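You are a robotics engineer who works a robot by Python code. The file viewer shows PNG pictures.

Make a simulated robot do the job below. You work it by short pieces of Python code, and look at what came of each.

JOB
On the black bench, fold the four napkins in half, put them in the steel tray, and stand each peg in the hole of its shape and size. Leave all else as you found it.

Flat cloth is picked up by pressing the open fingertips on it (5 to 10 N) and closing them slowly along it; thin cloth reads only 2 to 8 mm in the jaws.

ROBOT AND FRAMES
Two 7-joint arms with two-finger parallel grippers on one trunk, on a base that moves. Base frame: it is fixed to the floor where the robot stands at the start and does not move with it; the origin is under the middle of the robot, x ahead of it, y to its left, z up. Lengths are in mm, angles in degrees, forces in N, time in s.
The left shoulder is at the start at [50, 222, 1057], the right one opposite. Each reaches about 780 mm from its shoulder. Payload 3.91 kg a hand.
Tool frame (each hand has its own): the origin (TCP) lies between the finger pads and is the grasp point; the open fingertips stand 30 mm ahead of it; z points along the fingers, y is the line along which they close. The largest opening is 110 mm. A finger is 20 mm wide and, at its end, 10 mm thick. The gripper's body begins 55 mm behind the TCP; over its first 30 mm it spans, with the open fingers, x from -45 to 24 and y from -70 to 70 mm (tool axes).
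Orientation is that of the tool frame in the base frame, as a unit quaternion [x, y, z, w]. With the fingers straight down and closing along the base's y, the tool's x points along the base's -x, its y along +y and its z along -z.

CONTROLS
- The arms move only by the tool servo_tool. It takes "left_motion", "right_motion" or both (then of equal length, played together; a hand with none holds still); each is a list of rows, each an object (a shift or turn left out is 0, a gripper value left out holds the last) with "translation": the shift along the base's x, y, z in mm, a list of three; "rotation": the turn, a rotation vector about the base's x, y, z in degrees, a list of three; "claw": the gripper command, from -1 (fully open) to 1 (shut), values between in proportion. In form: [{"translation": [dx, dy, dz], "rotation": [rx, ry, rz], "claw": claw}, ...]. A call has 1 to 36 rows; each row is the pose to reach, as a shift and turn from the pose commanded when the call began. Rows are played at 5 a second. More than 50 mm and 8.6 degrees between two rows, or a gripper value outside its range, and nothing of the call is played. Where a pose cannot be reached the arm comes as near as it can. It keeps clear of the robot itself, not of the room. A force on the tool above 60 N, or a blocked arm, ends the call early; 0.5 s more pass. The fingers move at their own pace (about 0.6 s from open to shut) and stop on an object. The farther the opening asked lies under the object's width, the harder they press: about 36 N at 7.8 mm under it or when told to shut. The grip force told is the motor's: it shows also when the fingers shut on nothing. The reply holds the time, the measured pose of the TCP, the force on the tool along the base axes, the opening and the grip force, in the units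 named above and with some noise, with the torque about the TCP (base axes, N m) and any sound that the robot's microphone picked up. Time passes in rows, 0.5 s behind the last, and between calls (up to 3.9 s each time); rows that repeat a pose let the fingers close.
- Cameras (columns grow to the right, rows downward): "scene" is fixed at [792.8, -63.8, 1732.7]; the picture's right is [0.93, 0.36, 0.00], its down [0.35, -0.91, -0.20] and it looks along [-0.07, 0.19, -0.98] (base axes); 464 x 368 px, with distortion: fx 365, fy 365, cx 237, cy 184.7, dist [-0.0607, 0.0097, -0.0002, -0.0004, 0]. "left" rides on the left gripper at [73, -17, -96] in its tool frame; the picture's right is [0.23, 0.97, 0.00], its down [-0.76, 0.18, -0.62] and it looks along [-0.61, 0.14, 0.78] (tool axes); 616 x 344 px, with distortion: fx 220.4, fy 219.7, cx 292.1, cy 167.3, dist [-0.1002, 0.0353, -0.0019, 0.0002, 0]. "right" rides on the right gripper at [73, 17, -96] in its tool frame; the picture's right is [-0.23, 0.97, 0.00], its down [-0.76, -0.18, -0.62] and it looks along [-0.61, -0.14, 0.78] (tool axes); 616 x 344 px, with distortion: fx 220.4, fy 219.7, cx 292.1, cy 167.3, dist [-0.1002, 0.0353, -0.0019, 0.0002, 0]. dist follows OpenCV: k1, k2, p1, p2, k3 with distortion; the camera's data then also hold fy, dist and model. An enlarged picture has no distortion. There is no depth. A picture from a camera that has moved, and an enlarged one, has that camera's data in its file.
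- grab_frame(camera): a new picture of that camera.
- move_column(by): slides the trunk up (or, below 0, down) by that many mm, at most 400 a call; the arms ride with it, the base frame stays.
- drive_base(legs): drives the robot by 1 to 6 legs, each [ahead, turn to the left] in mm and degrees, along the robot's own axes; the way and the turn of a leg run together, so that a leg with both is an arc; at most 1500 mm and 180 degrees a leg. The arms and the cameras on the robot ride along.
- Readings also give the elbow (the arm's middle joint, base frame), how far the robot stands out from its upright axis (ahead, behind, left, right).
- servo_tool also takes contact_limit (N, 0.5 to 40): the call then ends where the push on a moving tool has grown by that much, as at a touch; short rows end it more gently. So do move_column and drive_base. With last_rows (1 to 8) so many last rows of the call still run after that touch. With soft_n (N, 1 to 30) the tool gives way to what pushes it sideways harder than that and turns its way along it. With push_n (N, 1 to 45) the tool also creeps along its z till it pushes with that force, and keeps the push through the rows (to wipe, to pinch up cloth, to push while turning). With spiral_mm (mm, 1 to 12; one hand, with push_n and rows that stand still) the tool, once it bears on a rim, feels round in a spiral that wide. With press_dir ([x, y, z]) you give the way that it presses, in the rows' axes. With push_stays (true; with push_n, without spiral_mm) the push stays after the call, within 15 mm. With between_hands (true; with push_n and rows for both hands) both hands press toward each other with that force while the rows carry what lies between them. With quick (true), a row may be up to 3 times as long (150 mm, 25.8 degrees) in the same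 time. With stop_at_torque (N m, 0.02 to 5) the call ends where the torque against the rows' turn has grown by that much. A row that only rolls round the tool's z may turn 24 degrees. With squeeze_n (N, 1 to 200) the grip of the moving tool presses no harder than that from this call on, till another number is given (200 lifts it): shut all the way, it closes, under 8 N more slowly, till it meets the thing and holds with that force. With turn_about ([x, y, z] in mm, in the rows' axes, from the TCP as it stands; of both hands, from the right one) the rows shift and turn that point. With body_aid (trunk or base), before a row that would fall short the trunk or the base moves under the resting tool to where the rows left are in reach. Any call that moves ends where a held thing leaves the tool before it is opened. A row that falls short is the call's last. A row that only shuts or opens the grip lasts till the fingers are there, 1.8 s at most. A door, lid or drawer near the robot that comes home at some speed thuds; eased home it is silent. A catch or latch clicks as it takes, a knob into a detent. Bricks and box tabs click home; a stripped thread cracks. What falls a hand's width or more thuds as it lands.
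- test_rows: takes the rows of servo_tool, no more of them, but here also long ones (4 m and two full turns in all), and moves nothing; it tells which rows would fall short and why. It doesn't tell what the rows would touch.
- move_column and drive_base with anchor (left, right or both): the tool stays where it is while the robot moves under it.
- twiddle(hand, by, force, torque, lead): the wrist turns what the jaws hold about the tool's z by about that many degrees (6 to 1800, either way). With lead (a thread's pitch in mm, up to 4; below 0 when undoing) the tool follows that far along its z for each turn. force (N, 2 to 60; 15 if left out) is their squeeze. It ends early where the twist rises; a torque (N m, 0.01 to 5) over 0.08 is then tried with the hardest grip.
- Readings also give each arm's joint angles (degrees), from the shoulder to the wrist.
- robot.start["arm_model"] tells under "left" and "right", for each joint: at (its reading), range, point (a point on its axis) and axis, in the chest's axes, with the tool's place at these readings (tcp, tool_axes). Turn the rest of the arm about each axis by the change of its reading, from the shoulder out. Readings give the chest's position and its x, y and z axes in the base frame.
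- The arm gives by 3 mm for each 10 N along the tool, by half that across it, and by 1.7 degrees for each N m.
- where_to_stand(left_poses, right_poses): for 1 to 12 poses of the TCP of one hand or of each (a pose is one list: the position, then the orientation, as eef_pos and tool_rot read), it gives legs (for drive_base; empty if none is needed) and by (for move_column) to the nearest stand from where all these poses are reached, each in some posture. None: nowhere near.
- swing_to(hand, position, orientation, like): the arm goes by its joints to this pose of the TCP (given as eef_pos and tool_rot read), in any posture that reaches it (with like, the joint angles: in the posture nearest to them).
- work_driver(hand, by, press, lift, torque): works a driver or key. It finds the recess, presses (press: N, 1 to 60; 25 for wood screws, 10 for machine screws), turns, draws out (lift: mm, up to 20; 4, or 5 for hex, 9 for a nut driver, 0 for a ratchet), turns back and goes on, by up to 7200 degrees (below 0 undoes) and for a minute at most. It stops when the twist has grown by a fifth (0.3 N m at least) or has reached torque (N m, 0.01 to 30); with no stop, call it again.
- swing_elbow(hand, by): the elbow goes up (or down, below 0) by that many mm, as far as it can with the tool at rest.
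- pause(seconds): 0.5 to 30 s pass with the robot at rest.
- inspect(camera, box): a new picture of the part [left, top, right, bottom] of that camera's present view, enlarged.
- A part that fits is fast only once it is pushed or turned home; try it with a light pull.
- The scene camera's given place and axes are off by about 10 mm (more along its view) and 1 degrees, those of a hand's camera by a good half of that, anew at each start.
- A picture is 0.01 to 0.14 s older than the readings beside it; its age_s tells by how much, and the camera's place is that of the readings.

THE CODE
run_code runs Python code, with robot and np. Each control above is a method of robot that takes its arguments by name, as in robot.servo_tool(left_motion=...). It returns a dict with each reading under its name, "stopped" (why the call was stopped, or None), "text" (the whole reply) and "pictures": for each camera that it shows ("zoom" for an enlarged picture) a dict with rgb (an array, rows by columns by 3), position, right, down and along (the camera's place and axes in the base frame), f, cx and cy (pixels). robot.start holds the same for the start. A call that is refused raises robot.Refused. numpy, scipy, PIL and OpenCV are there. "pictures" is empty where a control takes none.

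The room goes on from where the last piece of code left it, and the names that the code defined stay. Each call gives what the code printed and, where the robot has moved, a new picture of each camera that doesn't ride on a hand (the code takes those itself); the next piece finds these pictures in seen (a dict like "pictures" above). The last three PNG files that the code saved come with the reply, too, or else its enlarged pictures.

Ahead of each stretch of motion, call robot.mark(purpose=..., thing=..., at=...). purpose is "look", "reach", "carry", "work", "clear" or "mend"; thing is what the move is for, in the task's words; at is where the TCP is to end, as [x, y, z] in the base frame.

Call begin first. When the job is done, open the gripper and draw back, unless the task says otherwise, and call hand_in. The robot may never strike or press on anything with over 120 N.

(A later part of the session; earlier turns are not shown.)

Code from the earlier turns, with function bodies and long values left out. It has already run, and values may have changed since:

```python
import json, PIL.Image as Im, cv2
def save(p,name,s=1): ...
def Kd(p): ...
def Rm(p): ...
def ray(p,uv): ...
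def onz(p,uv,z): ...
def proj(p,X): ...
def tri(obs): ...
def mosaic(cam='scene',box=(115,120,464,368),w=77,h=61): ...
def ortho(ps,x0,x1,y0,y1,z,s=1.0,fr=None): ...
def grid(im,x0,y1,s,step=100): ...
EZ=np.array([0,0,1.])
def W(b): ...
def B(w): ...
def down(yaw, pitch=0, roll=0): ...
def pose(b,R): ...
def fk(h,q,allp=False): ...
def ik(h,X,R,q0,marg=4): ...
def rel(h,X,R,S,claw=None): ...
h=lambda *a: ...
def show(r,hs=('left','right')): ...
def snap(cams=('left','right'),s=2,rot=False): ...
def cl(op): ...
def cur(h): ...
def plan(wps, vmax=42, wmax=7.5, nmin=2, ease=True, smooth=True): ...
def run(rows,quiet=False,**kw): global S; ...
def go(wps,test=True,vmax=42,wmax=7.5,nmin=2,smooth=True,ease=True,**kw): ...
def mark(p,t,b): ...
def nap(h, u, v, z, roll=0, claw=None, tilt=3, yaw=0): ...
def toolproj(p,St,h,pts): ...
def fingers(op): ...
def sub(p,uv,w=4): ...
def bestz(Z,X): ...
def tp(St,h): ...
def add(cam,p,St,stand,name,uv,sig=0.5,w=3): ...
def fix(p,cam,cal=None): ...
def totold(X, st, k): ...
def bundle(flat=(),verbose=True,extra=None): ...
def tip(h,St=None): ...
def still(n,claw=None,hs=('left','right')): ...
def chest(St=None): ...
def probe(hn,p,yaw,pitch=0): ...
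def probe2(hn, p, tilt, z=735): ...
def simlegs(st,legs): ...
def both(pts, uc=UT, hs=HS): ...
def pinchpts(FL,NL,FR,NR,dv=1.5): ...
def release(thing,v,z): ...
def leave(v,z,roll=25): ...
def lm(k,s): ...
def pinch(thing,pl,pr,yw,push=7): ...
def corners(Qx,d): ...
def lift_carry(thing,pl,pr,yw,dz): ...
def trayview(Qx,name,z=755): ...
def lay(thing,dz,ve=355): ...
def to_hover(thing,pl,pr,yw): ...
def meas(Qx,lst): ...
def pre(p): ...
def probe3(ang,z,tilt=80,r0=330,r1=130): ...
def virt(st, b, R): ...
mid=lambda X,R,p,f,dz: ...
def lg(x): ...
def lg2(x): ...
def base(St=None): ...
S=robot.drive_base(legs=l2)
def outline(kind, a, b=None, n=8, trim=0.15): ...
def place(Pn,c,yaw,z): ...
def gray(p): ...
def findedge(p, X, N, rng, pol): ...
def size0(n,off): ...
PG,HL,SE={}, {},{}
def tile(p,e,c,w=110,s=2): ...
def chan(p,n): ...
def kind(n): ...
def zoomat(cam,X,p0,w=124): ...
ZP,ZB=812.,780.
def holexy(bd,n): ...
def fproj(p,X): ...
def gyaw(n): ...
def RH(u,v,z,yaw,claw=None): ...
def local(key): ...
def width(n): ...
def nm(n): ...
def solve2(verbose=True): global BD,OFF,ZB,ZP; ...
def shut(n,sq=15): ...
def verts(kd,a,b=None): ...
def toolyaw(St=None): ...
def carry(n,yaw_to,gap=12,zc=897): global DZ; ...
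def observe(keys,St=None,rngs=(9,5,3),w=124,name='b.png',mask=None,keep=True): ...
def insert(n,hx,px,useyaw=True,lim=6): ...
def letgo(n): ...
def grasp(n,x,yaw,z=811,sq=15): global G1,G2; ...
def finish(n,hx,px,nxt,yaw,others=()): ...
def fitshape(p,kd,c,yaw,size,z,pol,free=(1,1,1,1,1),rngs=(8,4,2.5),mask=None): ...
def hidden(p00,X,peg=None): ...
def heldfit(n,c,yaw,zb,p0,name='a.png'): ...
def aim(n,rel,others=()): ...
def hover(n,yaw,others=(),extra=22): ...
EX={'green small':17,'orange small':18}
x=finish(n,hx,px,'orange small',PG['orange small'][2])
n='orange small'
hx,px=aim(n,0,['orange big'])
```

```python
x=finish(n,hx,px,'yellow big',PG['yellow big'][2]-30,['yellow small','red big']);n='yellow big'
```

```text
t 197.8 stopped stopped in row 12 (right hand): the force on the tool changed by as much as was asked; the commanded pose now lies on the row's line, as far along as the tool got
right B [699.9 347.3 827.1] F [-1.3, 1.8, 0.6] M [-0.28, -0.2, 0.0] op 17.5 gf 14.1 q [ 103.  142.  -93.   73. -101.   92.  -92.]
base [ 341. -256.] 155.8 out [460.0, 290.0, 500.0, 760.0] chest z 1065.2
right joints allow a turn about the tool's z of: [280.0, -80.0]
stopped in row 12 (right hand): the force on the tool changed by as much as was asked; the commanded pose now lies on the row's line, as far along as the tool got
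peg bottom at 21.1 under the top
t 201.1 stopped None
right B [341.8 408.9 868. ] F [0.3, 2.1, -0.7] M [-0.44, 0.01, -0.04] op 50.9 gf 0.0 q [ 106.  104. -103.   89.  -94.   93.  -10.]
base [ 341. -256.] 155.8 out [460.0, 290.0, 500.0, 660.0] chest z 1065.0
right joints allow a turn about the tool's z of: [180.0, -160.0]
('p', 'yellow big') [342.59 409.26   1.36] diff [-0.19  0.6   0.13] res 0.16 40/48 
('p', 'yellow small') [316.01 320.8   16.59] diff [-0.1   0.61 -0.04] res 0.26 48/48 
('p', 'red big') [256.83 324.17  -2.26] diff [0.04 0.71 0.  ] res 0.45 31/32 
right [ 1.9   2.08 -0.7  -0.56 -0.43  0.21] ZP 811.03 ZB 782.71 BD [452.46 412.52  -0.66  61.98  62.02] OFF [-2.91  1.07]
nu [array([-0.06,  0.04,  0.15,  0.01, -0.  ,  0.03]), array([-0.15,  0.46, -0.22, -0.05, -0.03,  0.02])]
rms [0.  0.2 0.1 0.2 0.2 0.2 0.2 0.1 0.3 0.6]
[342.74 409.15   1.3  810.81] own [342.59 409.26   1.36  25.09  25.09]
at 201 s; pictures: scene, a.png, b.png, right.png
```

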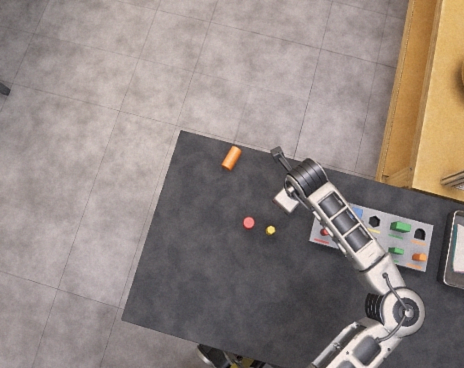

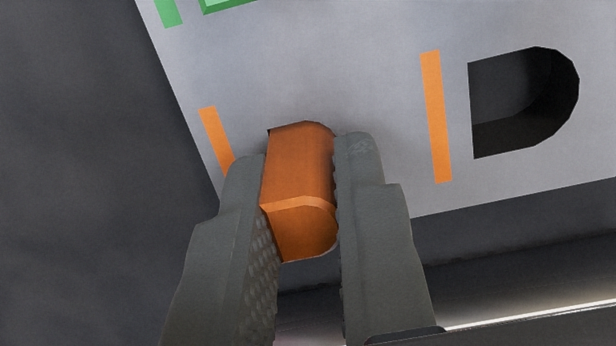

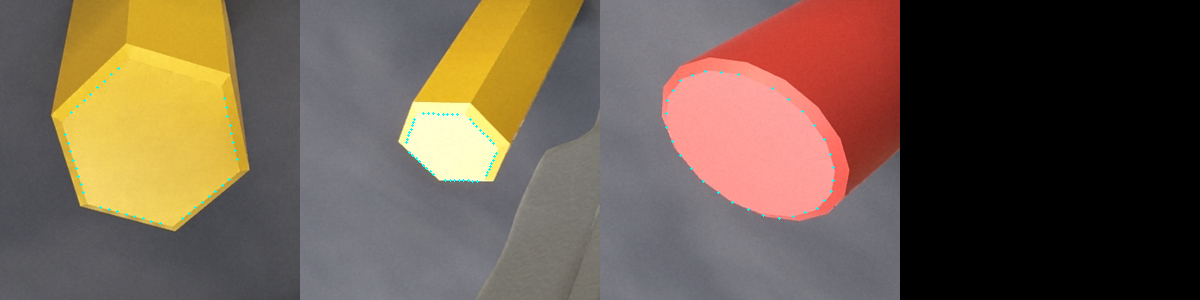

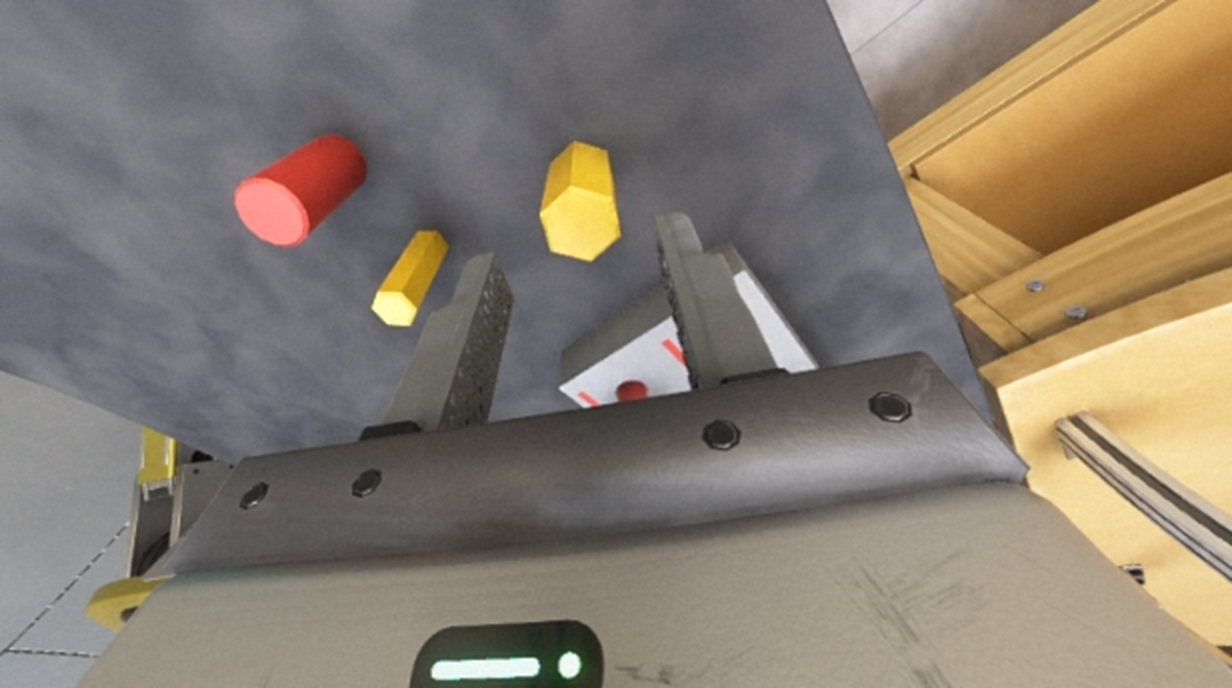

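```python
def carry(n,yaw_to,gap=12,zc=898):
    global DZ
    b=B(S['right_eef_pos']);DZ=b[2]-750;y0=toolyaw();t=HL[n][:2];d=(t-b[:2]);L=np.linalg.norm(d);d/=L
    zc=zc+DZ-62;ze=ZB+DZ+gap;yy=lambda f:y0+(yaw_to-y0)*f
    mark('carry',nm(n),(*t,ze))
    go({'right':[RH(*b[:2],b[2]+35,y0),RH(*(b[:2]+d*18),zc-12,yy(.08)),RH(*(b[:2]+d*min(70,L/2-5)),zc,yy(.3)),RH(*(t-d*18),zc,yy(.97)),RH(*t,ze,yaw_to)]},vmax=34)
grasp(n,x,x[2]-30)
carry(n,HL[n][2]-30)
hx,px=aim(n,30,['yellow small'])
```

```text
t 204.6 stopped None
right B [343.2 408.7 811.3] F [0.4, 2.6, -0.5] M [-0.38, 0.15, 0.05] op 27.7 gf 12.9 q [ 101.  104. -110.   89.  -93.   81.  -10.]
base [ 341. -256.] 155.8 out [460.0, 290.0, 500.0, 660.0] chest z 1065.0
right joints allow a turn about the tool's z of: [180.0, -160.0]
t 207.2 stopped None
right B [577.3 411.  855.3] F [-1.3, 2.5, -0.8] M [-0.51, -0.09, 0.1] op 27.7 gf 12.7 q [ 99. 127. -94.  77. -96.  92. -44.]
base [ 341. -256.] 155.8 out [460.0, 290.0, 500.0, 760.0] chest z 1065.3
right joints allow a turn about the tool's z of: [220.0, -130.0]
held [576.75 411.88  -0.65] res 0.27 32 40
('h', 'yellow big') [576.22 411.39  -0.68] diff [-0.21  0.3  -0.02] res 0.08 19/48 
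('h', 'yellow small') [575.51 349.68  -0.66] diff [-0.2   0.61  0.  ] res 0.01 6/48 BAD
right [ 1.92  2.09 -0.68 -0.56 -0.42  0.21] ZP 811.02 ZB 782.70 BD [452.47 412.56  -0.65  61.98  62.02] OFF [-2.91  1.07]
nu [array([-0.13,  0.44, -0.21, -0.05, -0.03,  0.02]), array([-0.19,  0.21, -0.05,  0.  ,  0.  , -0.  ])]
rms [0.2 0.1 0.2 0.2 0.2 0.2 0.1 0.3 0.5 0.1]
held [576.78 411.89  -0.6 ] res 0.20 32 40
hole [576.26 411.38  -0.65 782.65] own fit [576.22 411.39  -0.68  29.07  29.07] peg in tool [ 0.83  0.87 61.3 ] corr [-0.52 -0.51 -0.05] tilt [-0.31  0.19  0.  ]
at 207 s; pictures: scene, b.png, a.png, right.png
```

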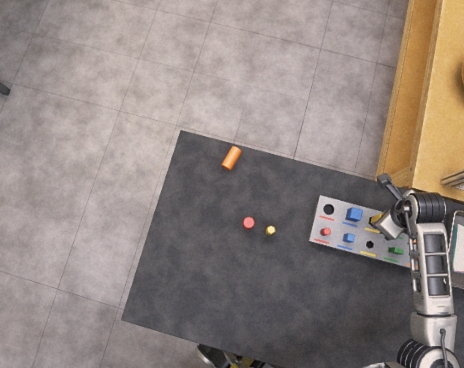

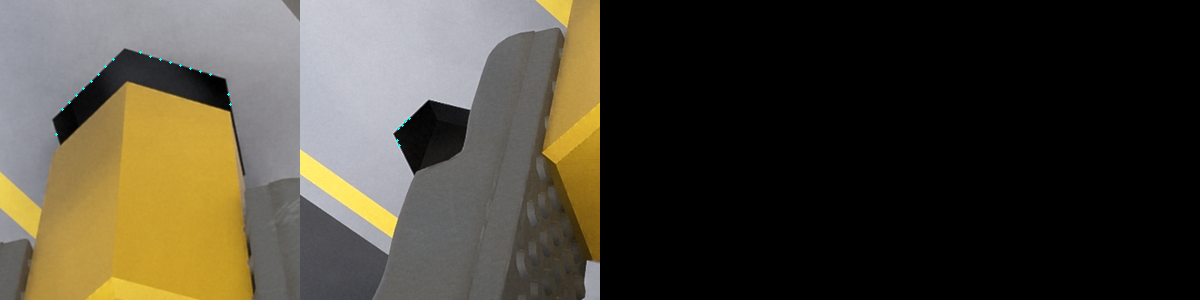

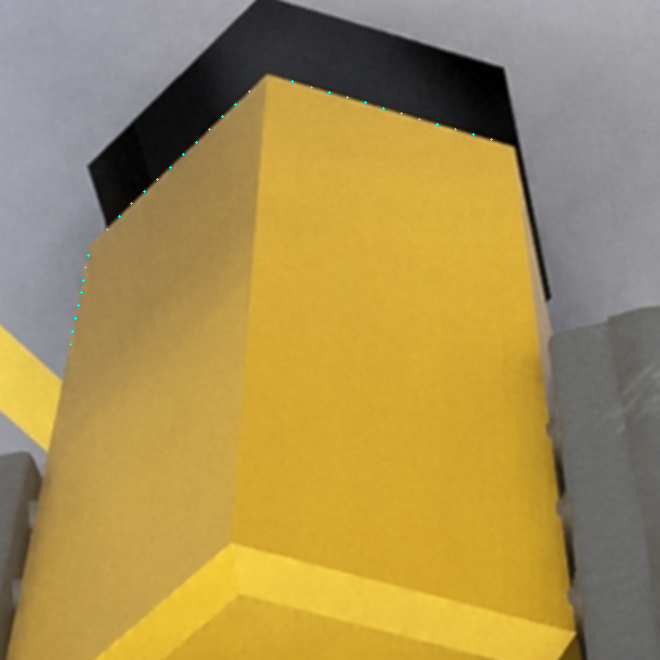

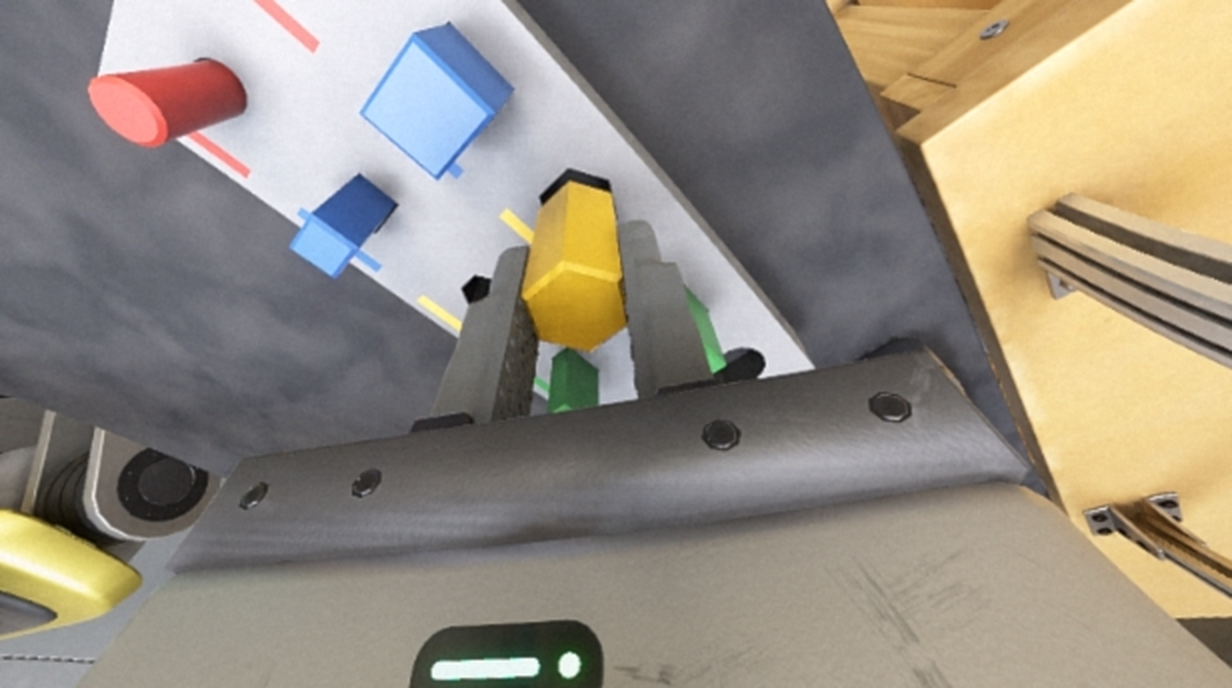

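```python
def hover(n,yaw,others=()):
    b=B(S['right_eef_pos']);y0=toolyaw();t=PG[n][:2];d=t-b[:2];L=np.linalg.norm(d);d/=L;op=cl(width(n)+EX.get(n,22))
    mark('reach',nm(n),(*t,868))
    go({'right':[RH(*b[:2],860,y0),RH(*(b[:2]+d*22),877,y0+(yaw-y0)*.08),RH(*t,868,yaw,op)]},vmax=40)
    ob,p0=observe([('p',m) for m in (n,)+tuple(others)]);solve2();x=local(('p',n));print(x,'own',ob.get(('p',n)))
    save(p0,'right.png',2);return x
x=finish(n,hx,px,'yellow small',PG['yellow small'][2]-30,['red big']);n='yellow small'
```

```text
t 210.3 stopped stopped in row 12 (right hand): the force on the tool changed by as much as was asked; the commanded pose now lies on the row's line, as far along as the tool got
right B [576.1 410.5 823.2] F [0.9, 2.5, -0.2] M [-0.52, 0.04, 0.08] op 27.7 gf 13.4 q [ 102.  127. -100.   76.  -96.   88.  -44.]
base [ 341. -256.] 155.8 out [460.0, 290.0, 500.0, 760.0] chest z 1065.2
right joints allow a turn about the tool's z of: [230.0, -130.0]
stopped in row 12 (right hand): the force on the tool changed by as much as was asked; the commanded pose now lies on the row's line, as far along as the tool got
peg bottom at 20.8 under the top
t 213.2 stopped None
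right B [315.9 320.2 868.7] F [-0.4, 3.6, 0.2] M [-0.61, -0.04, 0.01] op 40.7 gf 0.0 q [ 98. 109. -98. 112. -93.  91.  -8.]
base [ 341. -256.] 155.8 out [460.0, 290.0, 500.0, 570.0] chest z 1067.3
right joints allow a turn about the tool's z of: [180.0, -160.0]
('p', 'yellow small') [316.23 320.67  16.59] diff [ 0.07  0.43 -0.04] res 0.08 40/48 
('p', 'red big') [256.87 323.69  -2.65] diff [0.01 0.15 0.  ] res 0.58 32/32 
right [ 1.95  2.09 -0.67 -0.57 -0.44  0.22] ZP 811.02 ZB 782.70 BD [452.49 412.57  -0.66  61.98  62.02] OFF [-2.91  1.07]
nu [array([-0.19,  0.19, -0.05,  0.  ,  0.  , -0.  ]), array([0.01, 0.35, 0.06, 0.01, 0.02, 0.12])]
rms [0.2 0.2 0.2 0.2 0.1 0.3 0.6 0.1 0.1 0.5]
[316.21 320.64  16.71 811.08] own [316.23 320.67  16.59  15.09  15.09]
at 213 s; pictures: scene, a.png, b.png, right.png
```

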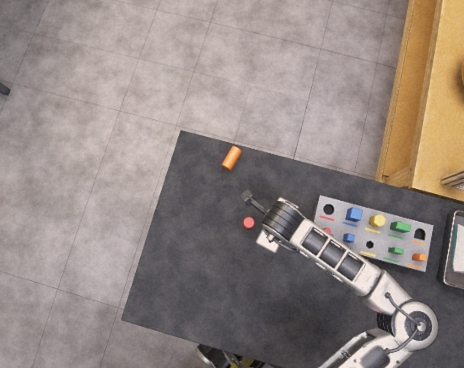

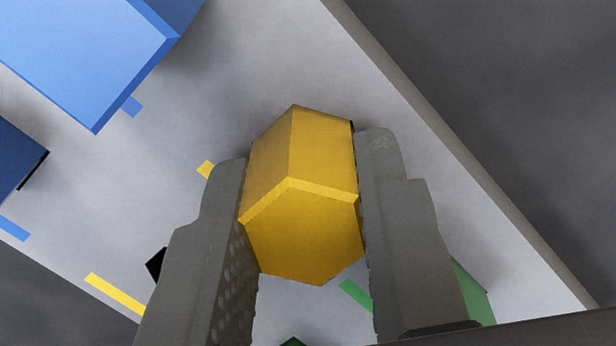

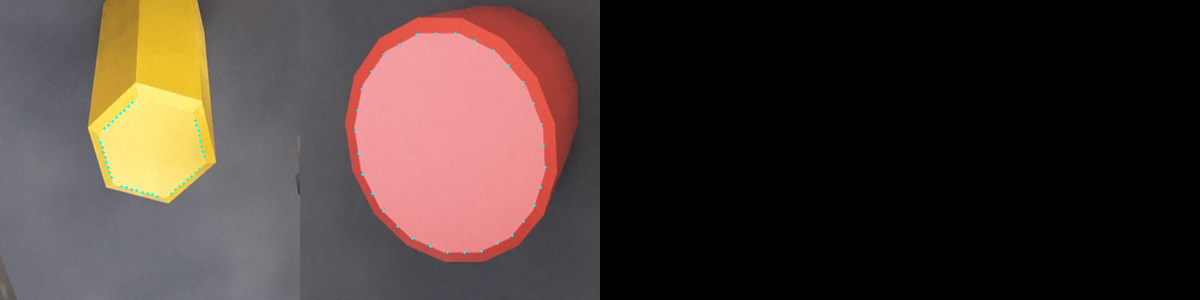

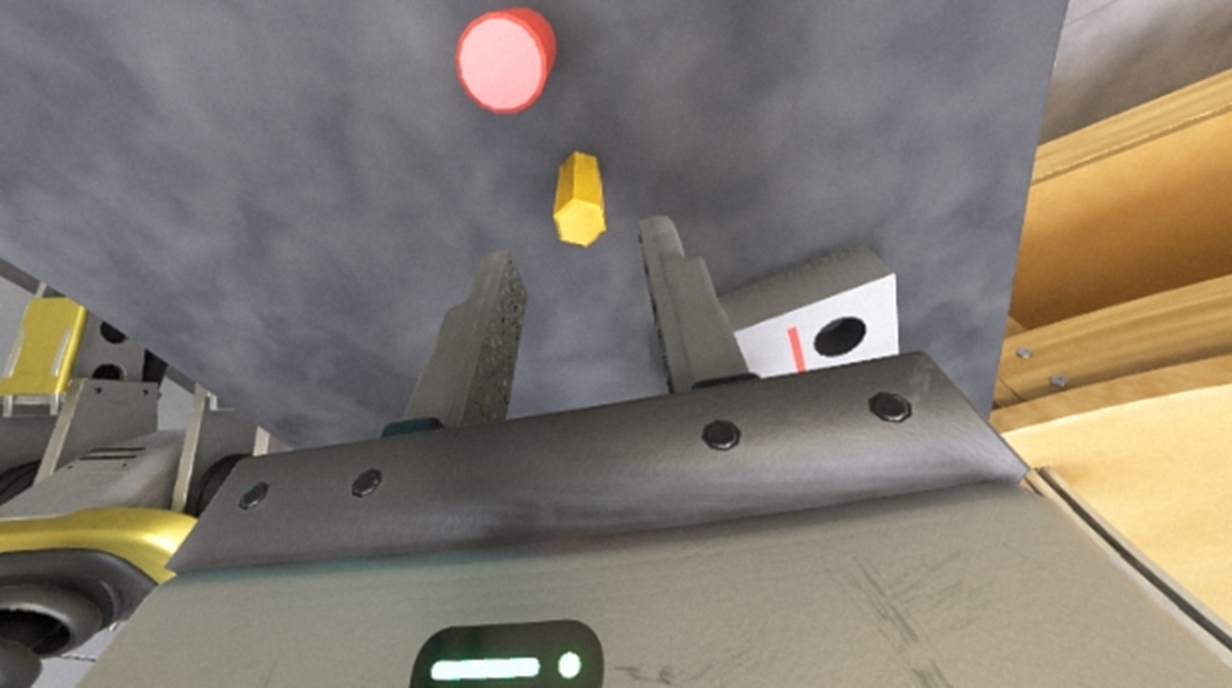

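```python
grasp(n,x,x[2]-30)
carry(n,HL[n][2]-30)
hx,px=aim(n,30,[])
```

```text
t 216.9 stopped None
right B [316.6 321.1 811. ] F [-0.1, 0.7, -0.1] M [-0.22, -0.09, -0.05] op 17.5 gf 14.0 q [  93.  108. -104.  110.  -95.   80.   -8.]
base [ 341. -256.] 155.8 out [460.0, 290.0, 500.0, 580.0] chest z 1063.3
right joints allow a turn about the tool's z of: [180.0, -160.0]
t 219.8 stopped None
right B [576.2 349.1 855.5] F [0.6, 1.9, -0.7] M [-0.44, 0.16, 0.03] op 17.5 gf 13.7 q [ 98. 139. -93.  95. -96.  92. -37.]
base [ 341. -256.] 155.8 out [460.0, 290.0, 500.0, 710.0] chest z 1064.6
right joints allow a turn about the tool's z of: [210.0, -130.0]
held [576.49 350.43  -0.78] res 0.10 32 40
('h', 'yellow small') [575.94 349.53  -0.66] diff [ 0.21  0.39 -0.01] res 0.06 23/48 
right [ 1.94  2.11 -0.63 -0.57 -0.43  0.22] ZP 811.00 ZB 782.67 BD [452.54 412.58  -0.65  61.98  62.02] OFF [-2.91  1.07]
nu [array([0.  , 0.33, 0.06, 0.01, 0.02, 0.12]), array([ 0.15,  0.34, -0.03,  0.01, -0.  , -0.  ])]
rms [0.2 0.2 0.2 0.1 0.3 0.6 0.1 0.1 0.5 0.1]
held [576.51 350.41  -0.77] res 0.09 32 40
hole [575.98 349.48  -0.65 782.64] own fit [575.94 349.53  -0.66  19.07  19.07] peg in tool [ 0.58  1.1  61.  ] corr [-0.53 -0.92  0.12] tilt [ 0.06 -0.25  0.  ]
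at 220 s; pictures: scene, b.png, a.png, right.png
```

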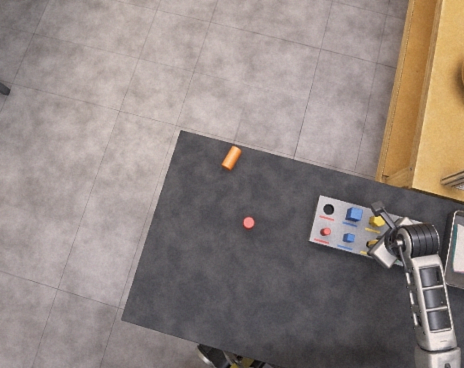

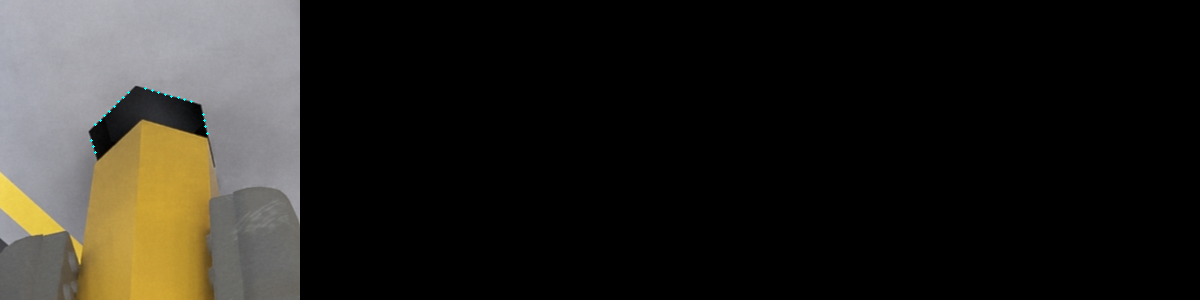

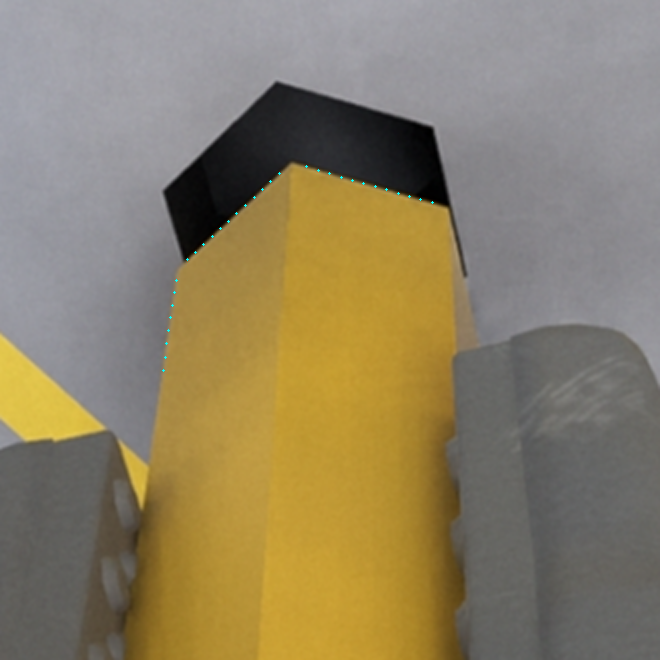

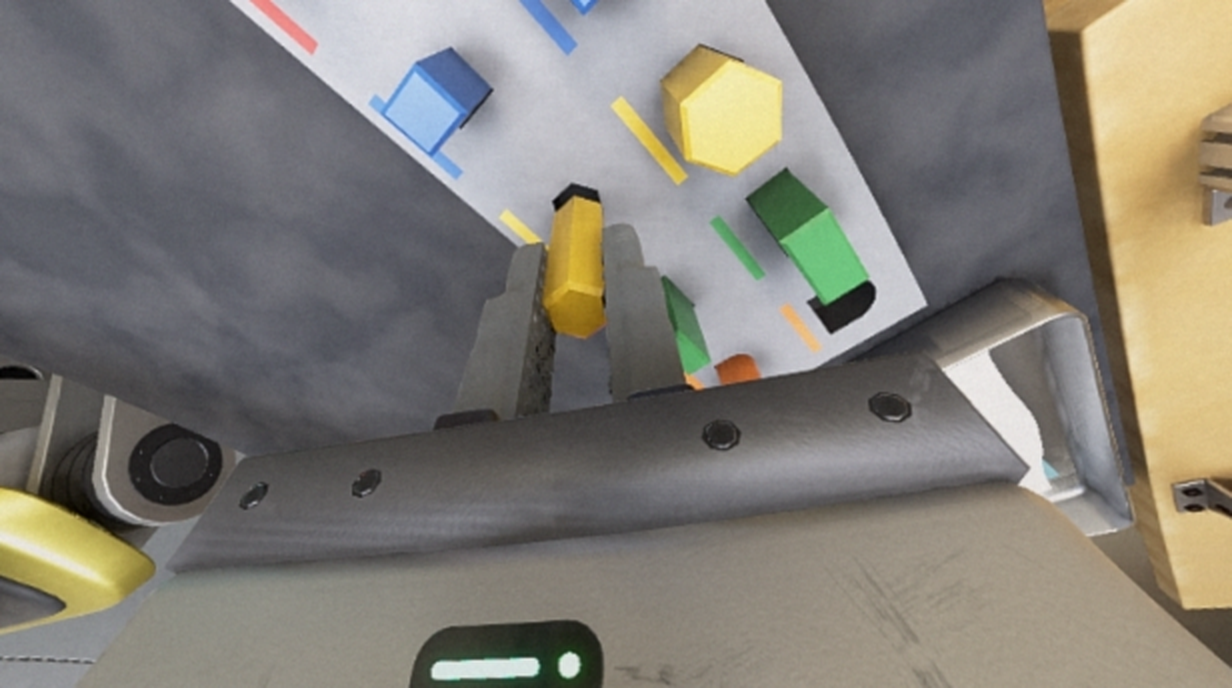

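```python
x=finish(n,hx,px,'red big',-10);n='red big'
```

```text
t 222.8 stopped stopped in row 12 (right hand): the force on the tool changed by as much as was asked; the commanded pose now lies on the row's line, as far along as the tool got
right B [575.4 348.3 822.6] F [-0.3, 2.6, 0.1] M [-0.47, -0.01, -0.04] op 17.5 gf 13.9 q [ 99. 139. -99.  94. -97.  87. -37.]
base [ 341. -256.] 155.8 out [460.0, 290.0, 500.0, 700.0] chest z 1064.5
right joints allow a turn about the tool's z of: [220.0, -130.0]
stopped in row 12 (right hand): the force on the tool changed by as much as was asked; the commanded pose now lies on the row's line, as far along as the tool got
peg bottom at 21.1 under the top
t 226.1 stopped None
right B [256.8 323.5 867.8] F [-0.4, 2.4, 0.9] M [-0.4, -0.15, -0.04] op 49.4 gf 0.1 q [ 96.  98. -97. 107. -91.  89.  -5.]
base [ 341. -256.] 155.8 out [460.0, 290.0, 500.0, 570.0] chest z 1066.2
right joints allow a turn about the tool's z of: [170.0, -160.0]
('p', 'red big') [257.01 323.66  -2.83] diff [0.1  0.14 0.  ] res 0.60 27/32 
right [ 1.94  2.11 -0.62 -0.56 -0.44  0.22] ZP 811.00 ZB 782.67 BD [452.54 412.59  -0.65  61.98  62.02] OFF [-2.91  1.07]
nu [array([ 0.15,  0.33, -0.03,  0.01, -0.  , -0.  ]), array([ 0.04,  0.16,  0.06,  0.  , -0.  , -0.  ])]
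rms [0.2 0.2 0.1 0.3 0.6 0.1 0.1 0.5 0.1 0.4]
[256.98 323.69  -2.86 811.06] own [257.01 323.66  -2.83  25.09  25.09]
at 226 s; pictures: scene, a.png, b.png, right.png
```

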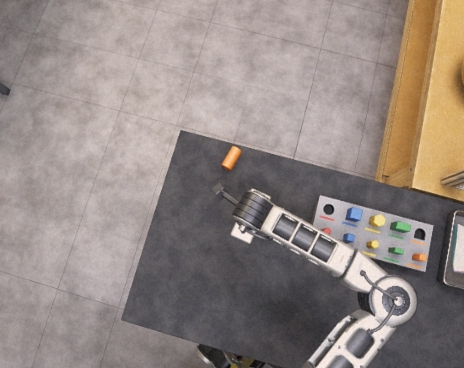

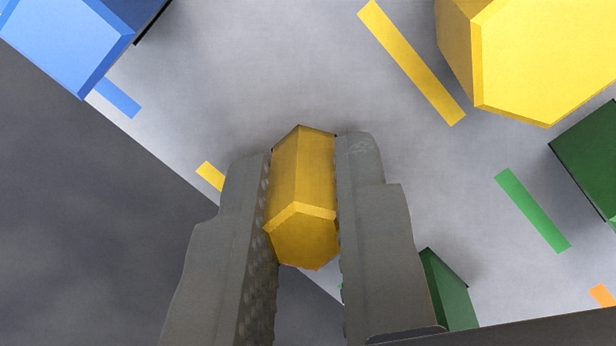

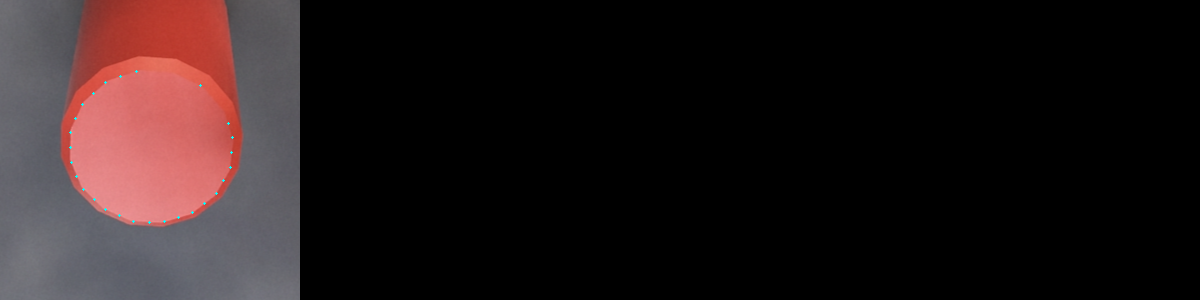

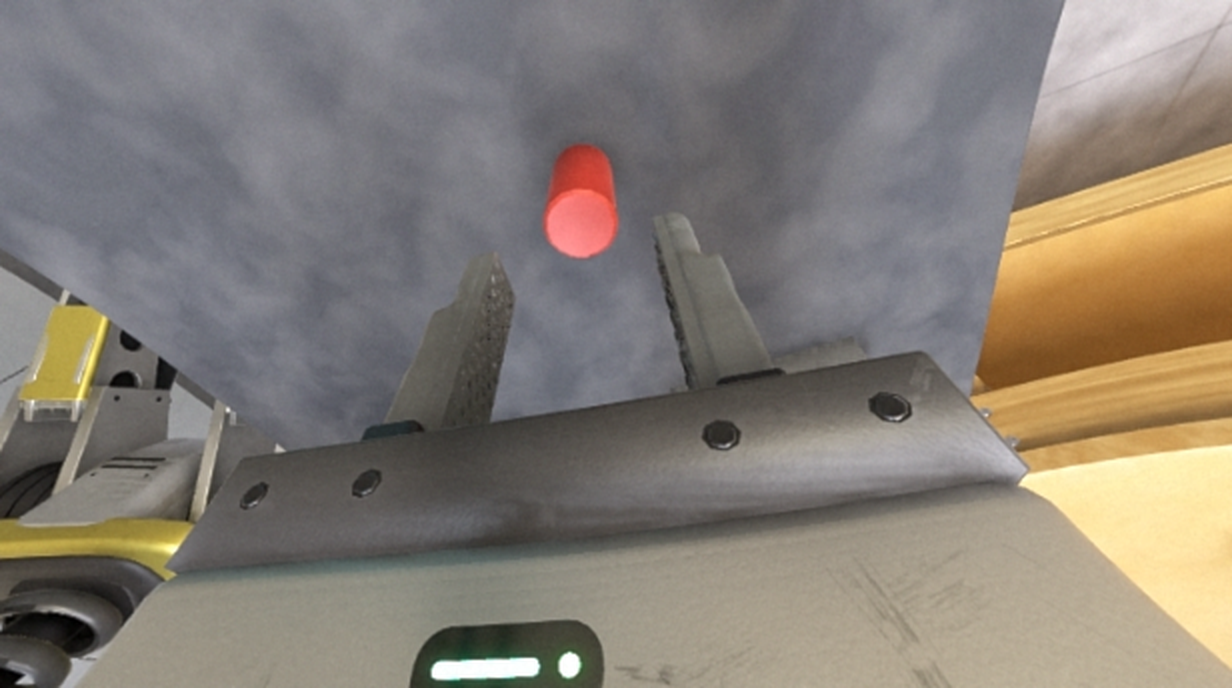

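```python
grasp(n,x,-10)
carry(n,10)
hx,px=aim(n,0,[])
zs3=robot.inspect(camera='scene',box=[195,128,272,189])['pictures']['zoom']
Im.fromarray(grid(ortho([fix(zs3,'scene')],110,230,425,535,764,7,W),110,535,7,10)).save('o.png')
```

```text
t 229.6 stopped None
right B [257.  323.7 810.5] F [-0.1, 3.0, -0.5] M [-0.54, 0.05, 0.04] op 27.7 gf 13.2 q [  90.   97. -102.  106.  -94.   78.   -5.]
base [ 341. -256.] 155.8 out [460.0, 290.0, 500.0, 570.0] chest z 1066.2
right joints allow a turn about the tool's z of: [170.0, -160.0]
t 232.4 stopped None
right B [452.8 412.9 855. ] F [-1.0, 1.7, -0.8] M [-0.36, -0.09, -0.06] op 27.7 gf 13.3 q [ 99. 117. -97.  87. -94.  90. -64.]
base [ 341. -256.] 155.8 out [460.0, 290.0, 500.0, 720.0] chest z 1064.6
right joints allow a turn about the tool's z of: [230.0, -100.0]
held [452.61 412.37   9.99] res 0.59 26 33
('h', 'red big') [452.47 411.95  -0.65] diff [-0.07 -0.64  0.  ] res 0.84 15/32 
right [ 1.95  2.12 -0.59 -0.57 -0.44  0.22] ZP 810.99 ZB 782.67 BD [452.57 412.55  -0.65  61.98  62.02] OFF [-2.91  1.07]
nu [array([ 0.04,  0.18,  0.05,  0.  , -0.  , -0.  ]), array([ 0.04, -0.59,  0.07, -0.01,  0.  ,  0.  ])]
rms [0.2 0.1 0.3 0.6 0.1 0.1 0.5 0.1 0.4 0.6]
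held [452.64 412.38   9.99] res 0.58 26 33
hole [452.55 411.94  -0.65 782.74] own fit [452.47 411.95  -0.65  29.07  29.07] peg in tool [ 0.16 -0.38 60.5 ] corr [ -0.08  -0.44 -10.64] tilt [-0.13  0.1   0.  ]
at 232 s; pictures: scene, a.png, right.png, o.png
```

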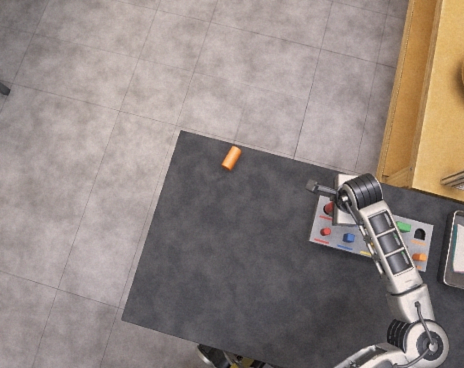

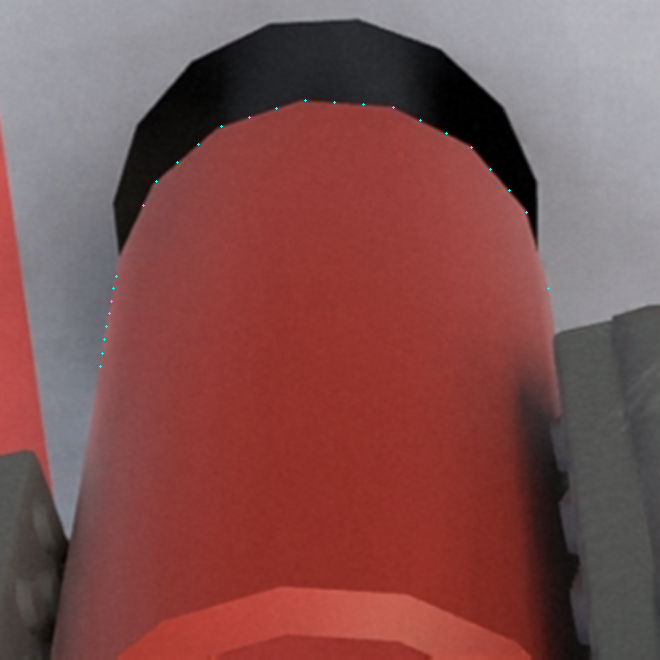

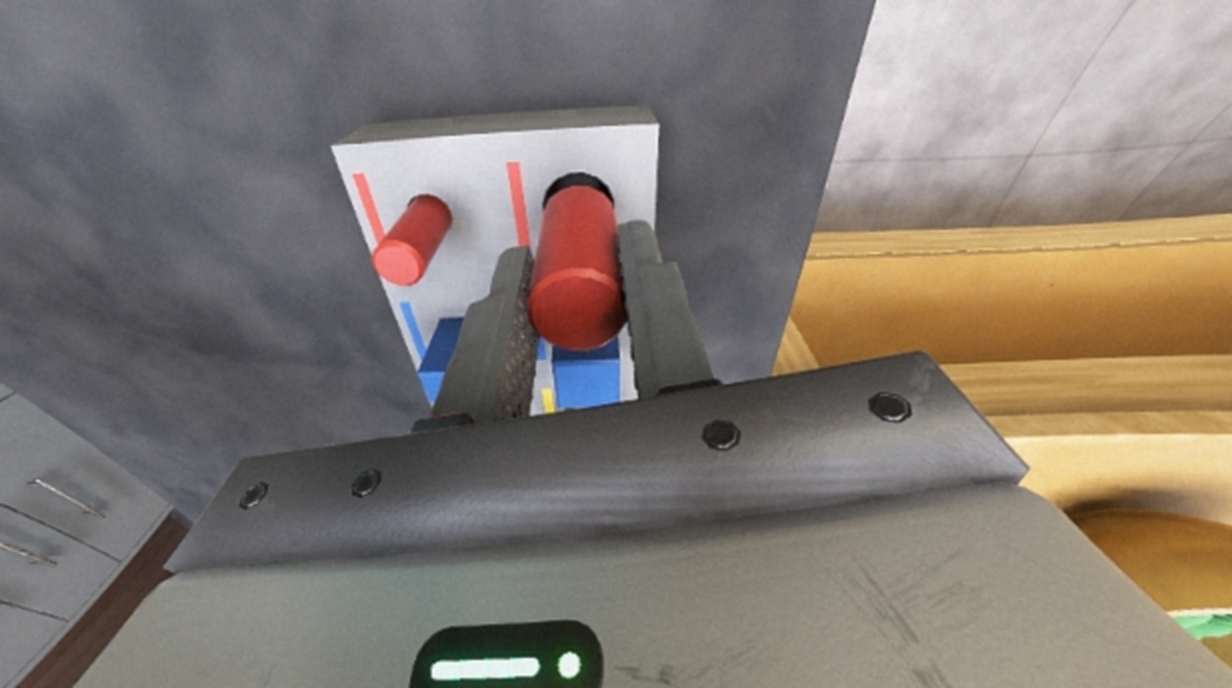

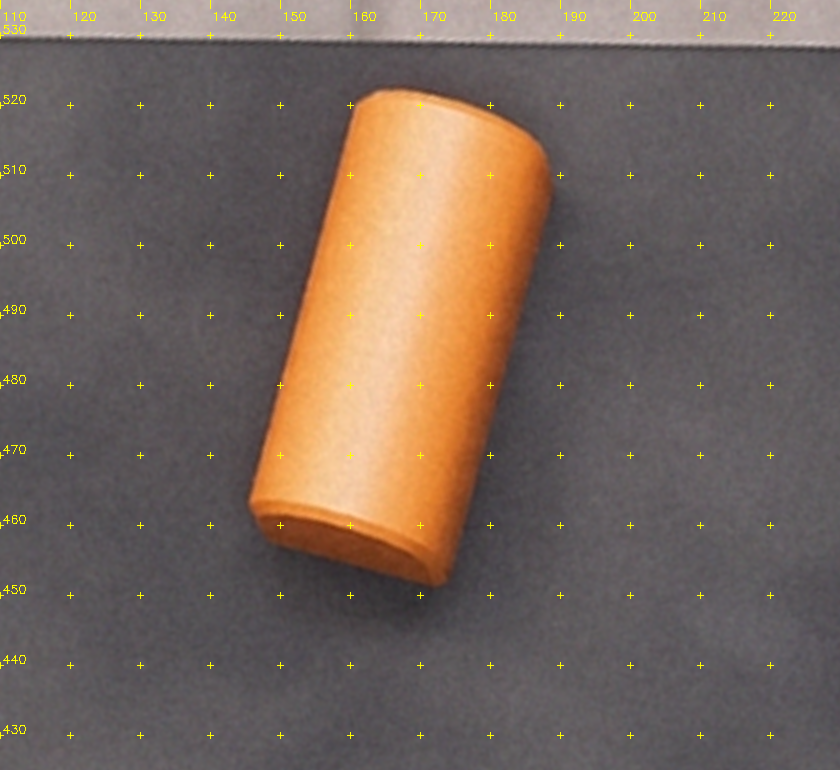

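```python
d=insert(n,hx,px,False)
zp=robot.inspect(camera='right',box=[215,60,365,200])['pictures']['zoom'];save(zp,'a.png',1)
def TP(u,v,z,yaw,pitch,claw=None):
    R=down(yaw,pitch);return (W((u,v,z))-30*R.apply([0,0,1]),R,claw)
LC=np.array([166.5,486.5]);LA=75.5
ax=np.array([np.cos(np.radians(LA)),np.sin(np.radians(LA))]);g=LC-2.5*ax
for spot,yw2 in [((230,380),45),((230,380),20),((250,330),30),((200,400),60)]:
    seq=[RH(452,412,877,10),TP(*g,800,LA,45),TP(*g,760.5,LA,45),TP(*g,815,LA,45),TP(*(g+spot)/2,835,(LA+yw2)/2,0),TP(*spot,815,yw2,-45),TP(*spot,783,yw2,-45),TP(spot[0]+25,spot[1]+25,830,yw2,-45),RH(*spot,868,yw2-90),RH(*spot,811,yw2-90)]
    print(spot,yw2,robot.test_rows(right_motion=[rel('right',w[0],w[1],S) for w in seq])['text'][:250])
```

```text
t 235.4 stopped stopped in row 12 (right hand): the force on the tool changed by as much as was asked; the commanded pose now lies on the row's line, as far along as the tool got
right B [452.5 412.5 822.4] F [0.2, 1.8, 0.5] M [-0.21, 0.13, 0.12] op 27.7 gf 13.3 q [  98.  117. -103.   87.  -93.   84.  -64.]
base [ 341. -256.] 155.8 out [460.0, 290.0, 500.0, 720.0] chest z 1064.6
right joints allow a turn about the tool's z of: [230.0, -100.0]
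stopped in row 12 (right hand): the force on the tool changed by as much as was asked; the commanded pose now lies on the row's line, as far along as the tool got
peg bottom at 20.8 under the top
(230, 380) 45 every row is in reach
(230, 380) 20 every row is in reach
(250, 330) 30 every row is in reach
(200, 400) 60 right hand would fall short: row 7, 8 (row 7: the arm is stretched; short by 12.0 mm and 0.0 degrees; another posture of the arm reaches the last pose; with body_aid the robot looks for a place from which the rows are in reach)
at 235 s; pictures: scene, a.png
```

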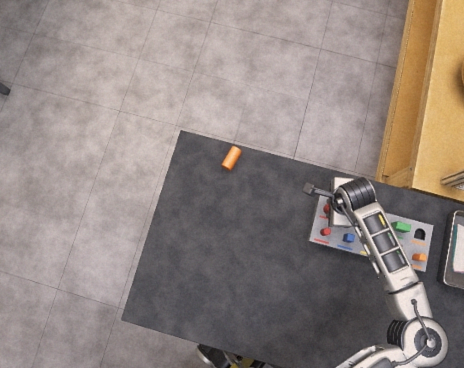

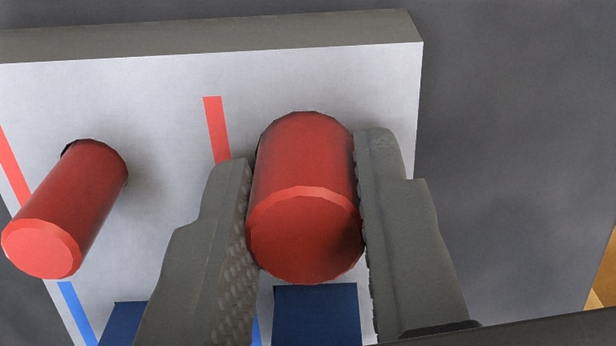

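```python
letgo(n);n='orange big'
b=B(S['right_eef_pos'])
robot.mark(purpose='mend',thing='big orange peg',at=[float(v) for v in TP(*g,795,LA,45)[0]])
go({'right':[RH(*b[:2],860,10),RH(b[0]-22,b[1]+4,877,13),TP(300,452,843,42,20,cl(50)),TP(*(g-8*ax),797,LA,45,cl(50))]},vmax=36)
zp=robot.inspect(camera='right',box=[200,40,400,200])['pictures']['zoom'];p=fix(zp,'right')
def lying(c,a):
    ax=np.array([np.cos(np.radians(a)),np.sin(np.radians(a)),0]);sd=np.array([-ax[1],ax[0],0]);V=verts('D',28);V=np.vstack([V,V[:1]])
    return [W(np.r_[c,764]+s*ax+V[:,:1]*sd+V[:,1:]*EZ) for s in (-29.1,29.1)]
im=cv2.resize(np.asarray(zp['rgb']).astype(np.uint8),None,fx=2,fy=2,interpolation=cv2.INTER_CUBIC)
for L_ in lying(LC,LA): cv2.polylines(im,[np.round(proj(p,L_)*2+.5).astype(np.int32)],False,(0,255,255),1)
Im.fromarray(im).save('a.png')
Q=snap(('right',))
```

```text
t 239.2 stopped None
right B [157.8 455.3 817.9] F [-0.4, 1.9, -1.2] M [-0.2, -0.21, -0.19] op 49.8 gf 0.0 q [  84.   70. -103.   85. -136.   80.  -72.]
base [ 341. -256.] 155.8 out [510.0, 290.0, 500.0, 610.0] chest z 1065.2
right joints allow a turn about the tool's z of: [250.0, -100.0]
at 239 s; pictures: scene, a.png, right.png
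```

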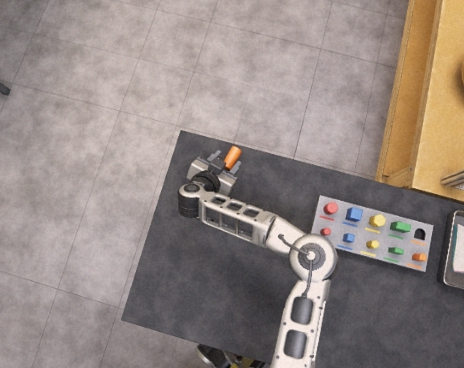

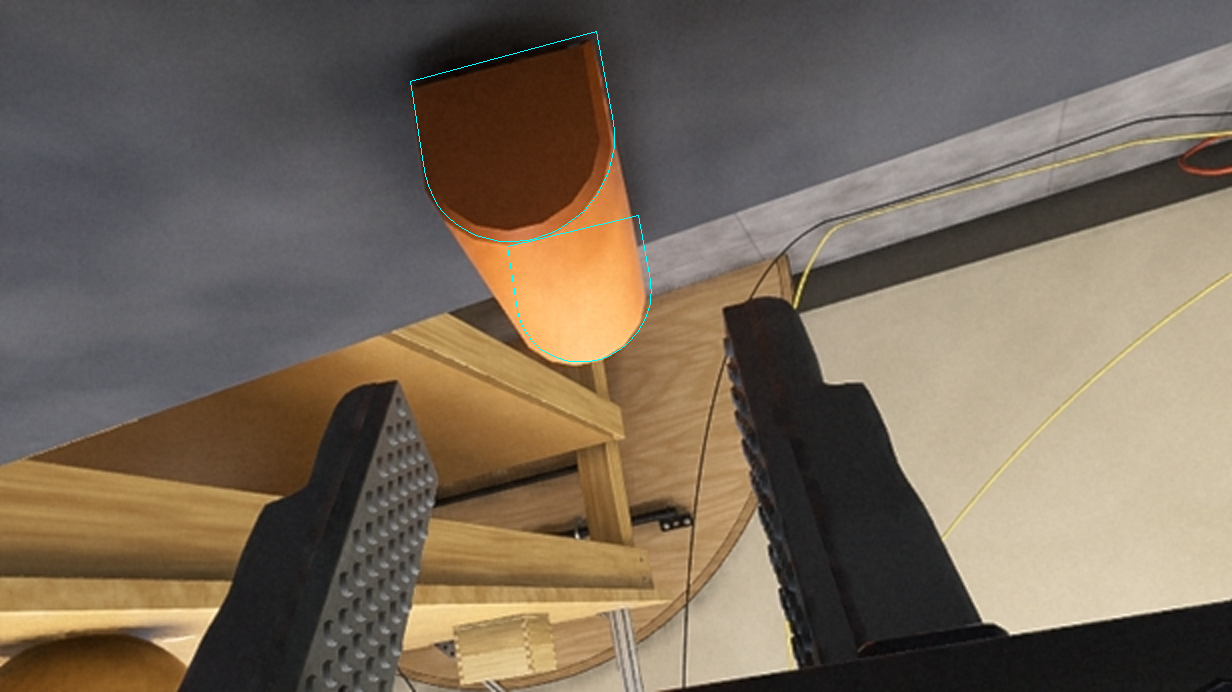

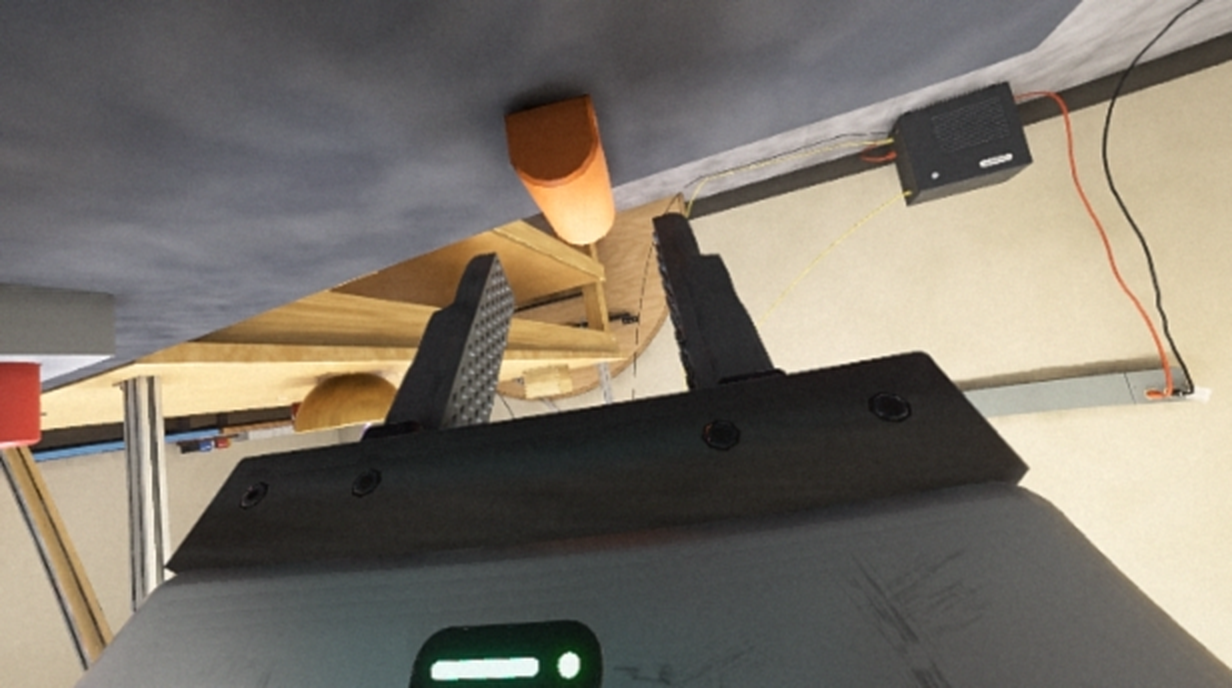

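```python
LA=75.0;LC=np.array([166.8,486.7]);ax=np.array([np.cos(np.radians(LA)),np.sin(np.radians(LA))]);g=LC-2.5*ax
robot.mark(purpose='mend',thing='big orange peg',at=[float(v) for v in TP(*g,760,LA,45)[0]])
go({'right':[TP(*g,759.8,LA,45)]},vmax=9,contact_limit=8)
G1=robot.inspect(camera='right',box=[200,40,400,200])['pictures']['zoom'];print(tip('right'))
shut(n,15);print(tip('right'))
G2=robot.inspect(camera='right',box=[200,40,400,200])['pictures']['zoom']
Im.fromarray(np.hstack([G1['rgb'],G2['rgb']]).astype(np.uint8)).save('g.png')
SGL=S
```

```text
t 241.4 stopped None
right B [161.4 463.7 780.9] F [-1.1, 1.2, 0.2] M [-0.39, -0.24, -0.12] op 49.8 gf 0.2 q [  79.   68. -104.   80. -137.   75.  -70.]
base [ 341. -256.] 155.8 out [510.0, 290.0, 500.0, 620.0] chest z 1065.2
right joints allow a turn about the tool's z of: [250.0, -110.0]
[166.83 484.17 759.7 ]
t 243.6 stopped None
right B [161.4 463.9 780.9] F [-1.6, 1.2, 0.4] M [-0.43, -0.25, -0.17] op 27.4 gf 14.4 q [  79.   67. -104.   80. -137.   76.  -70.]
base [ 341. -256.] 155.8 out [510.0, 290.0, 500.0, 610.0] chest z 1065.1
right joints allow a turn about the tool's z of: [250.0, -110.0]
[167.01 484.34 759.71]
at 244 s; pictures: scene, g.png
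```

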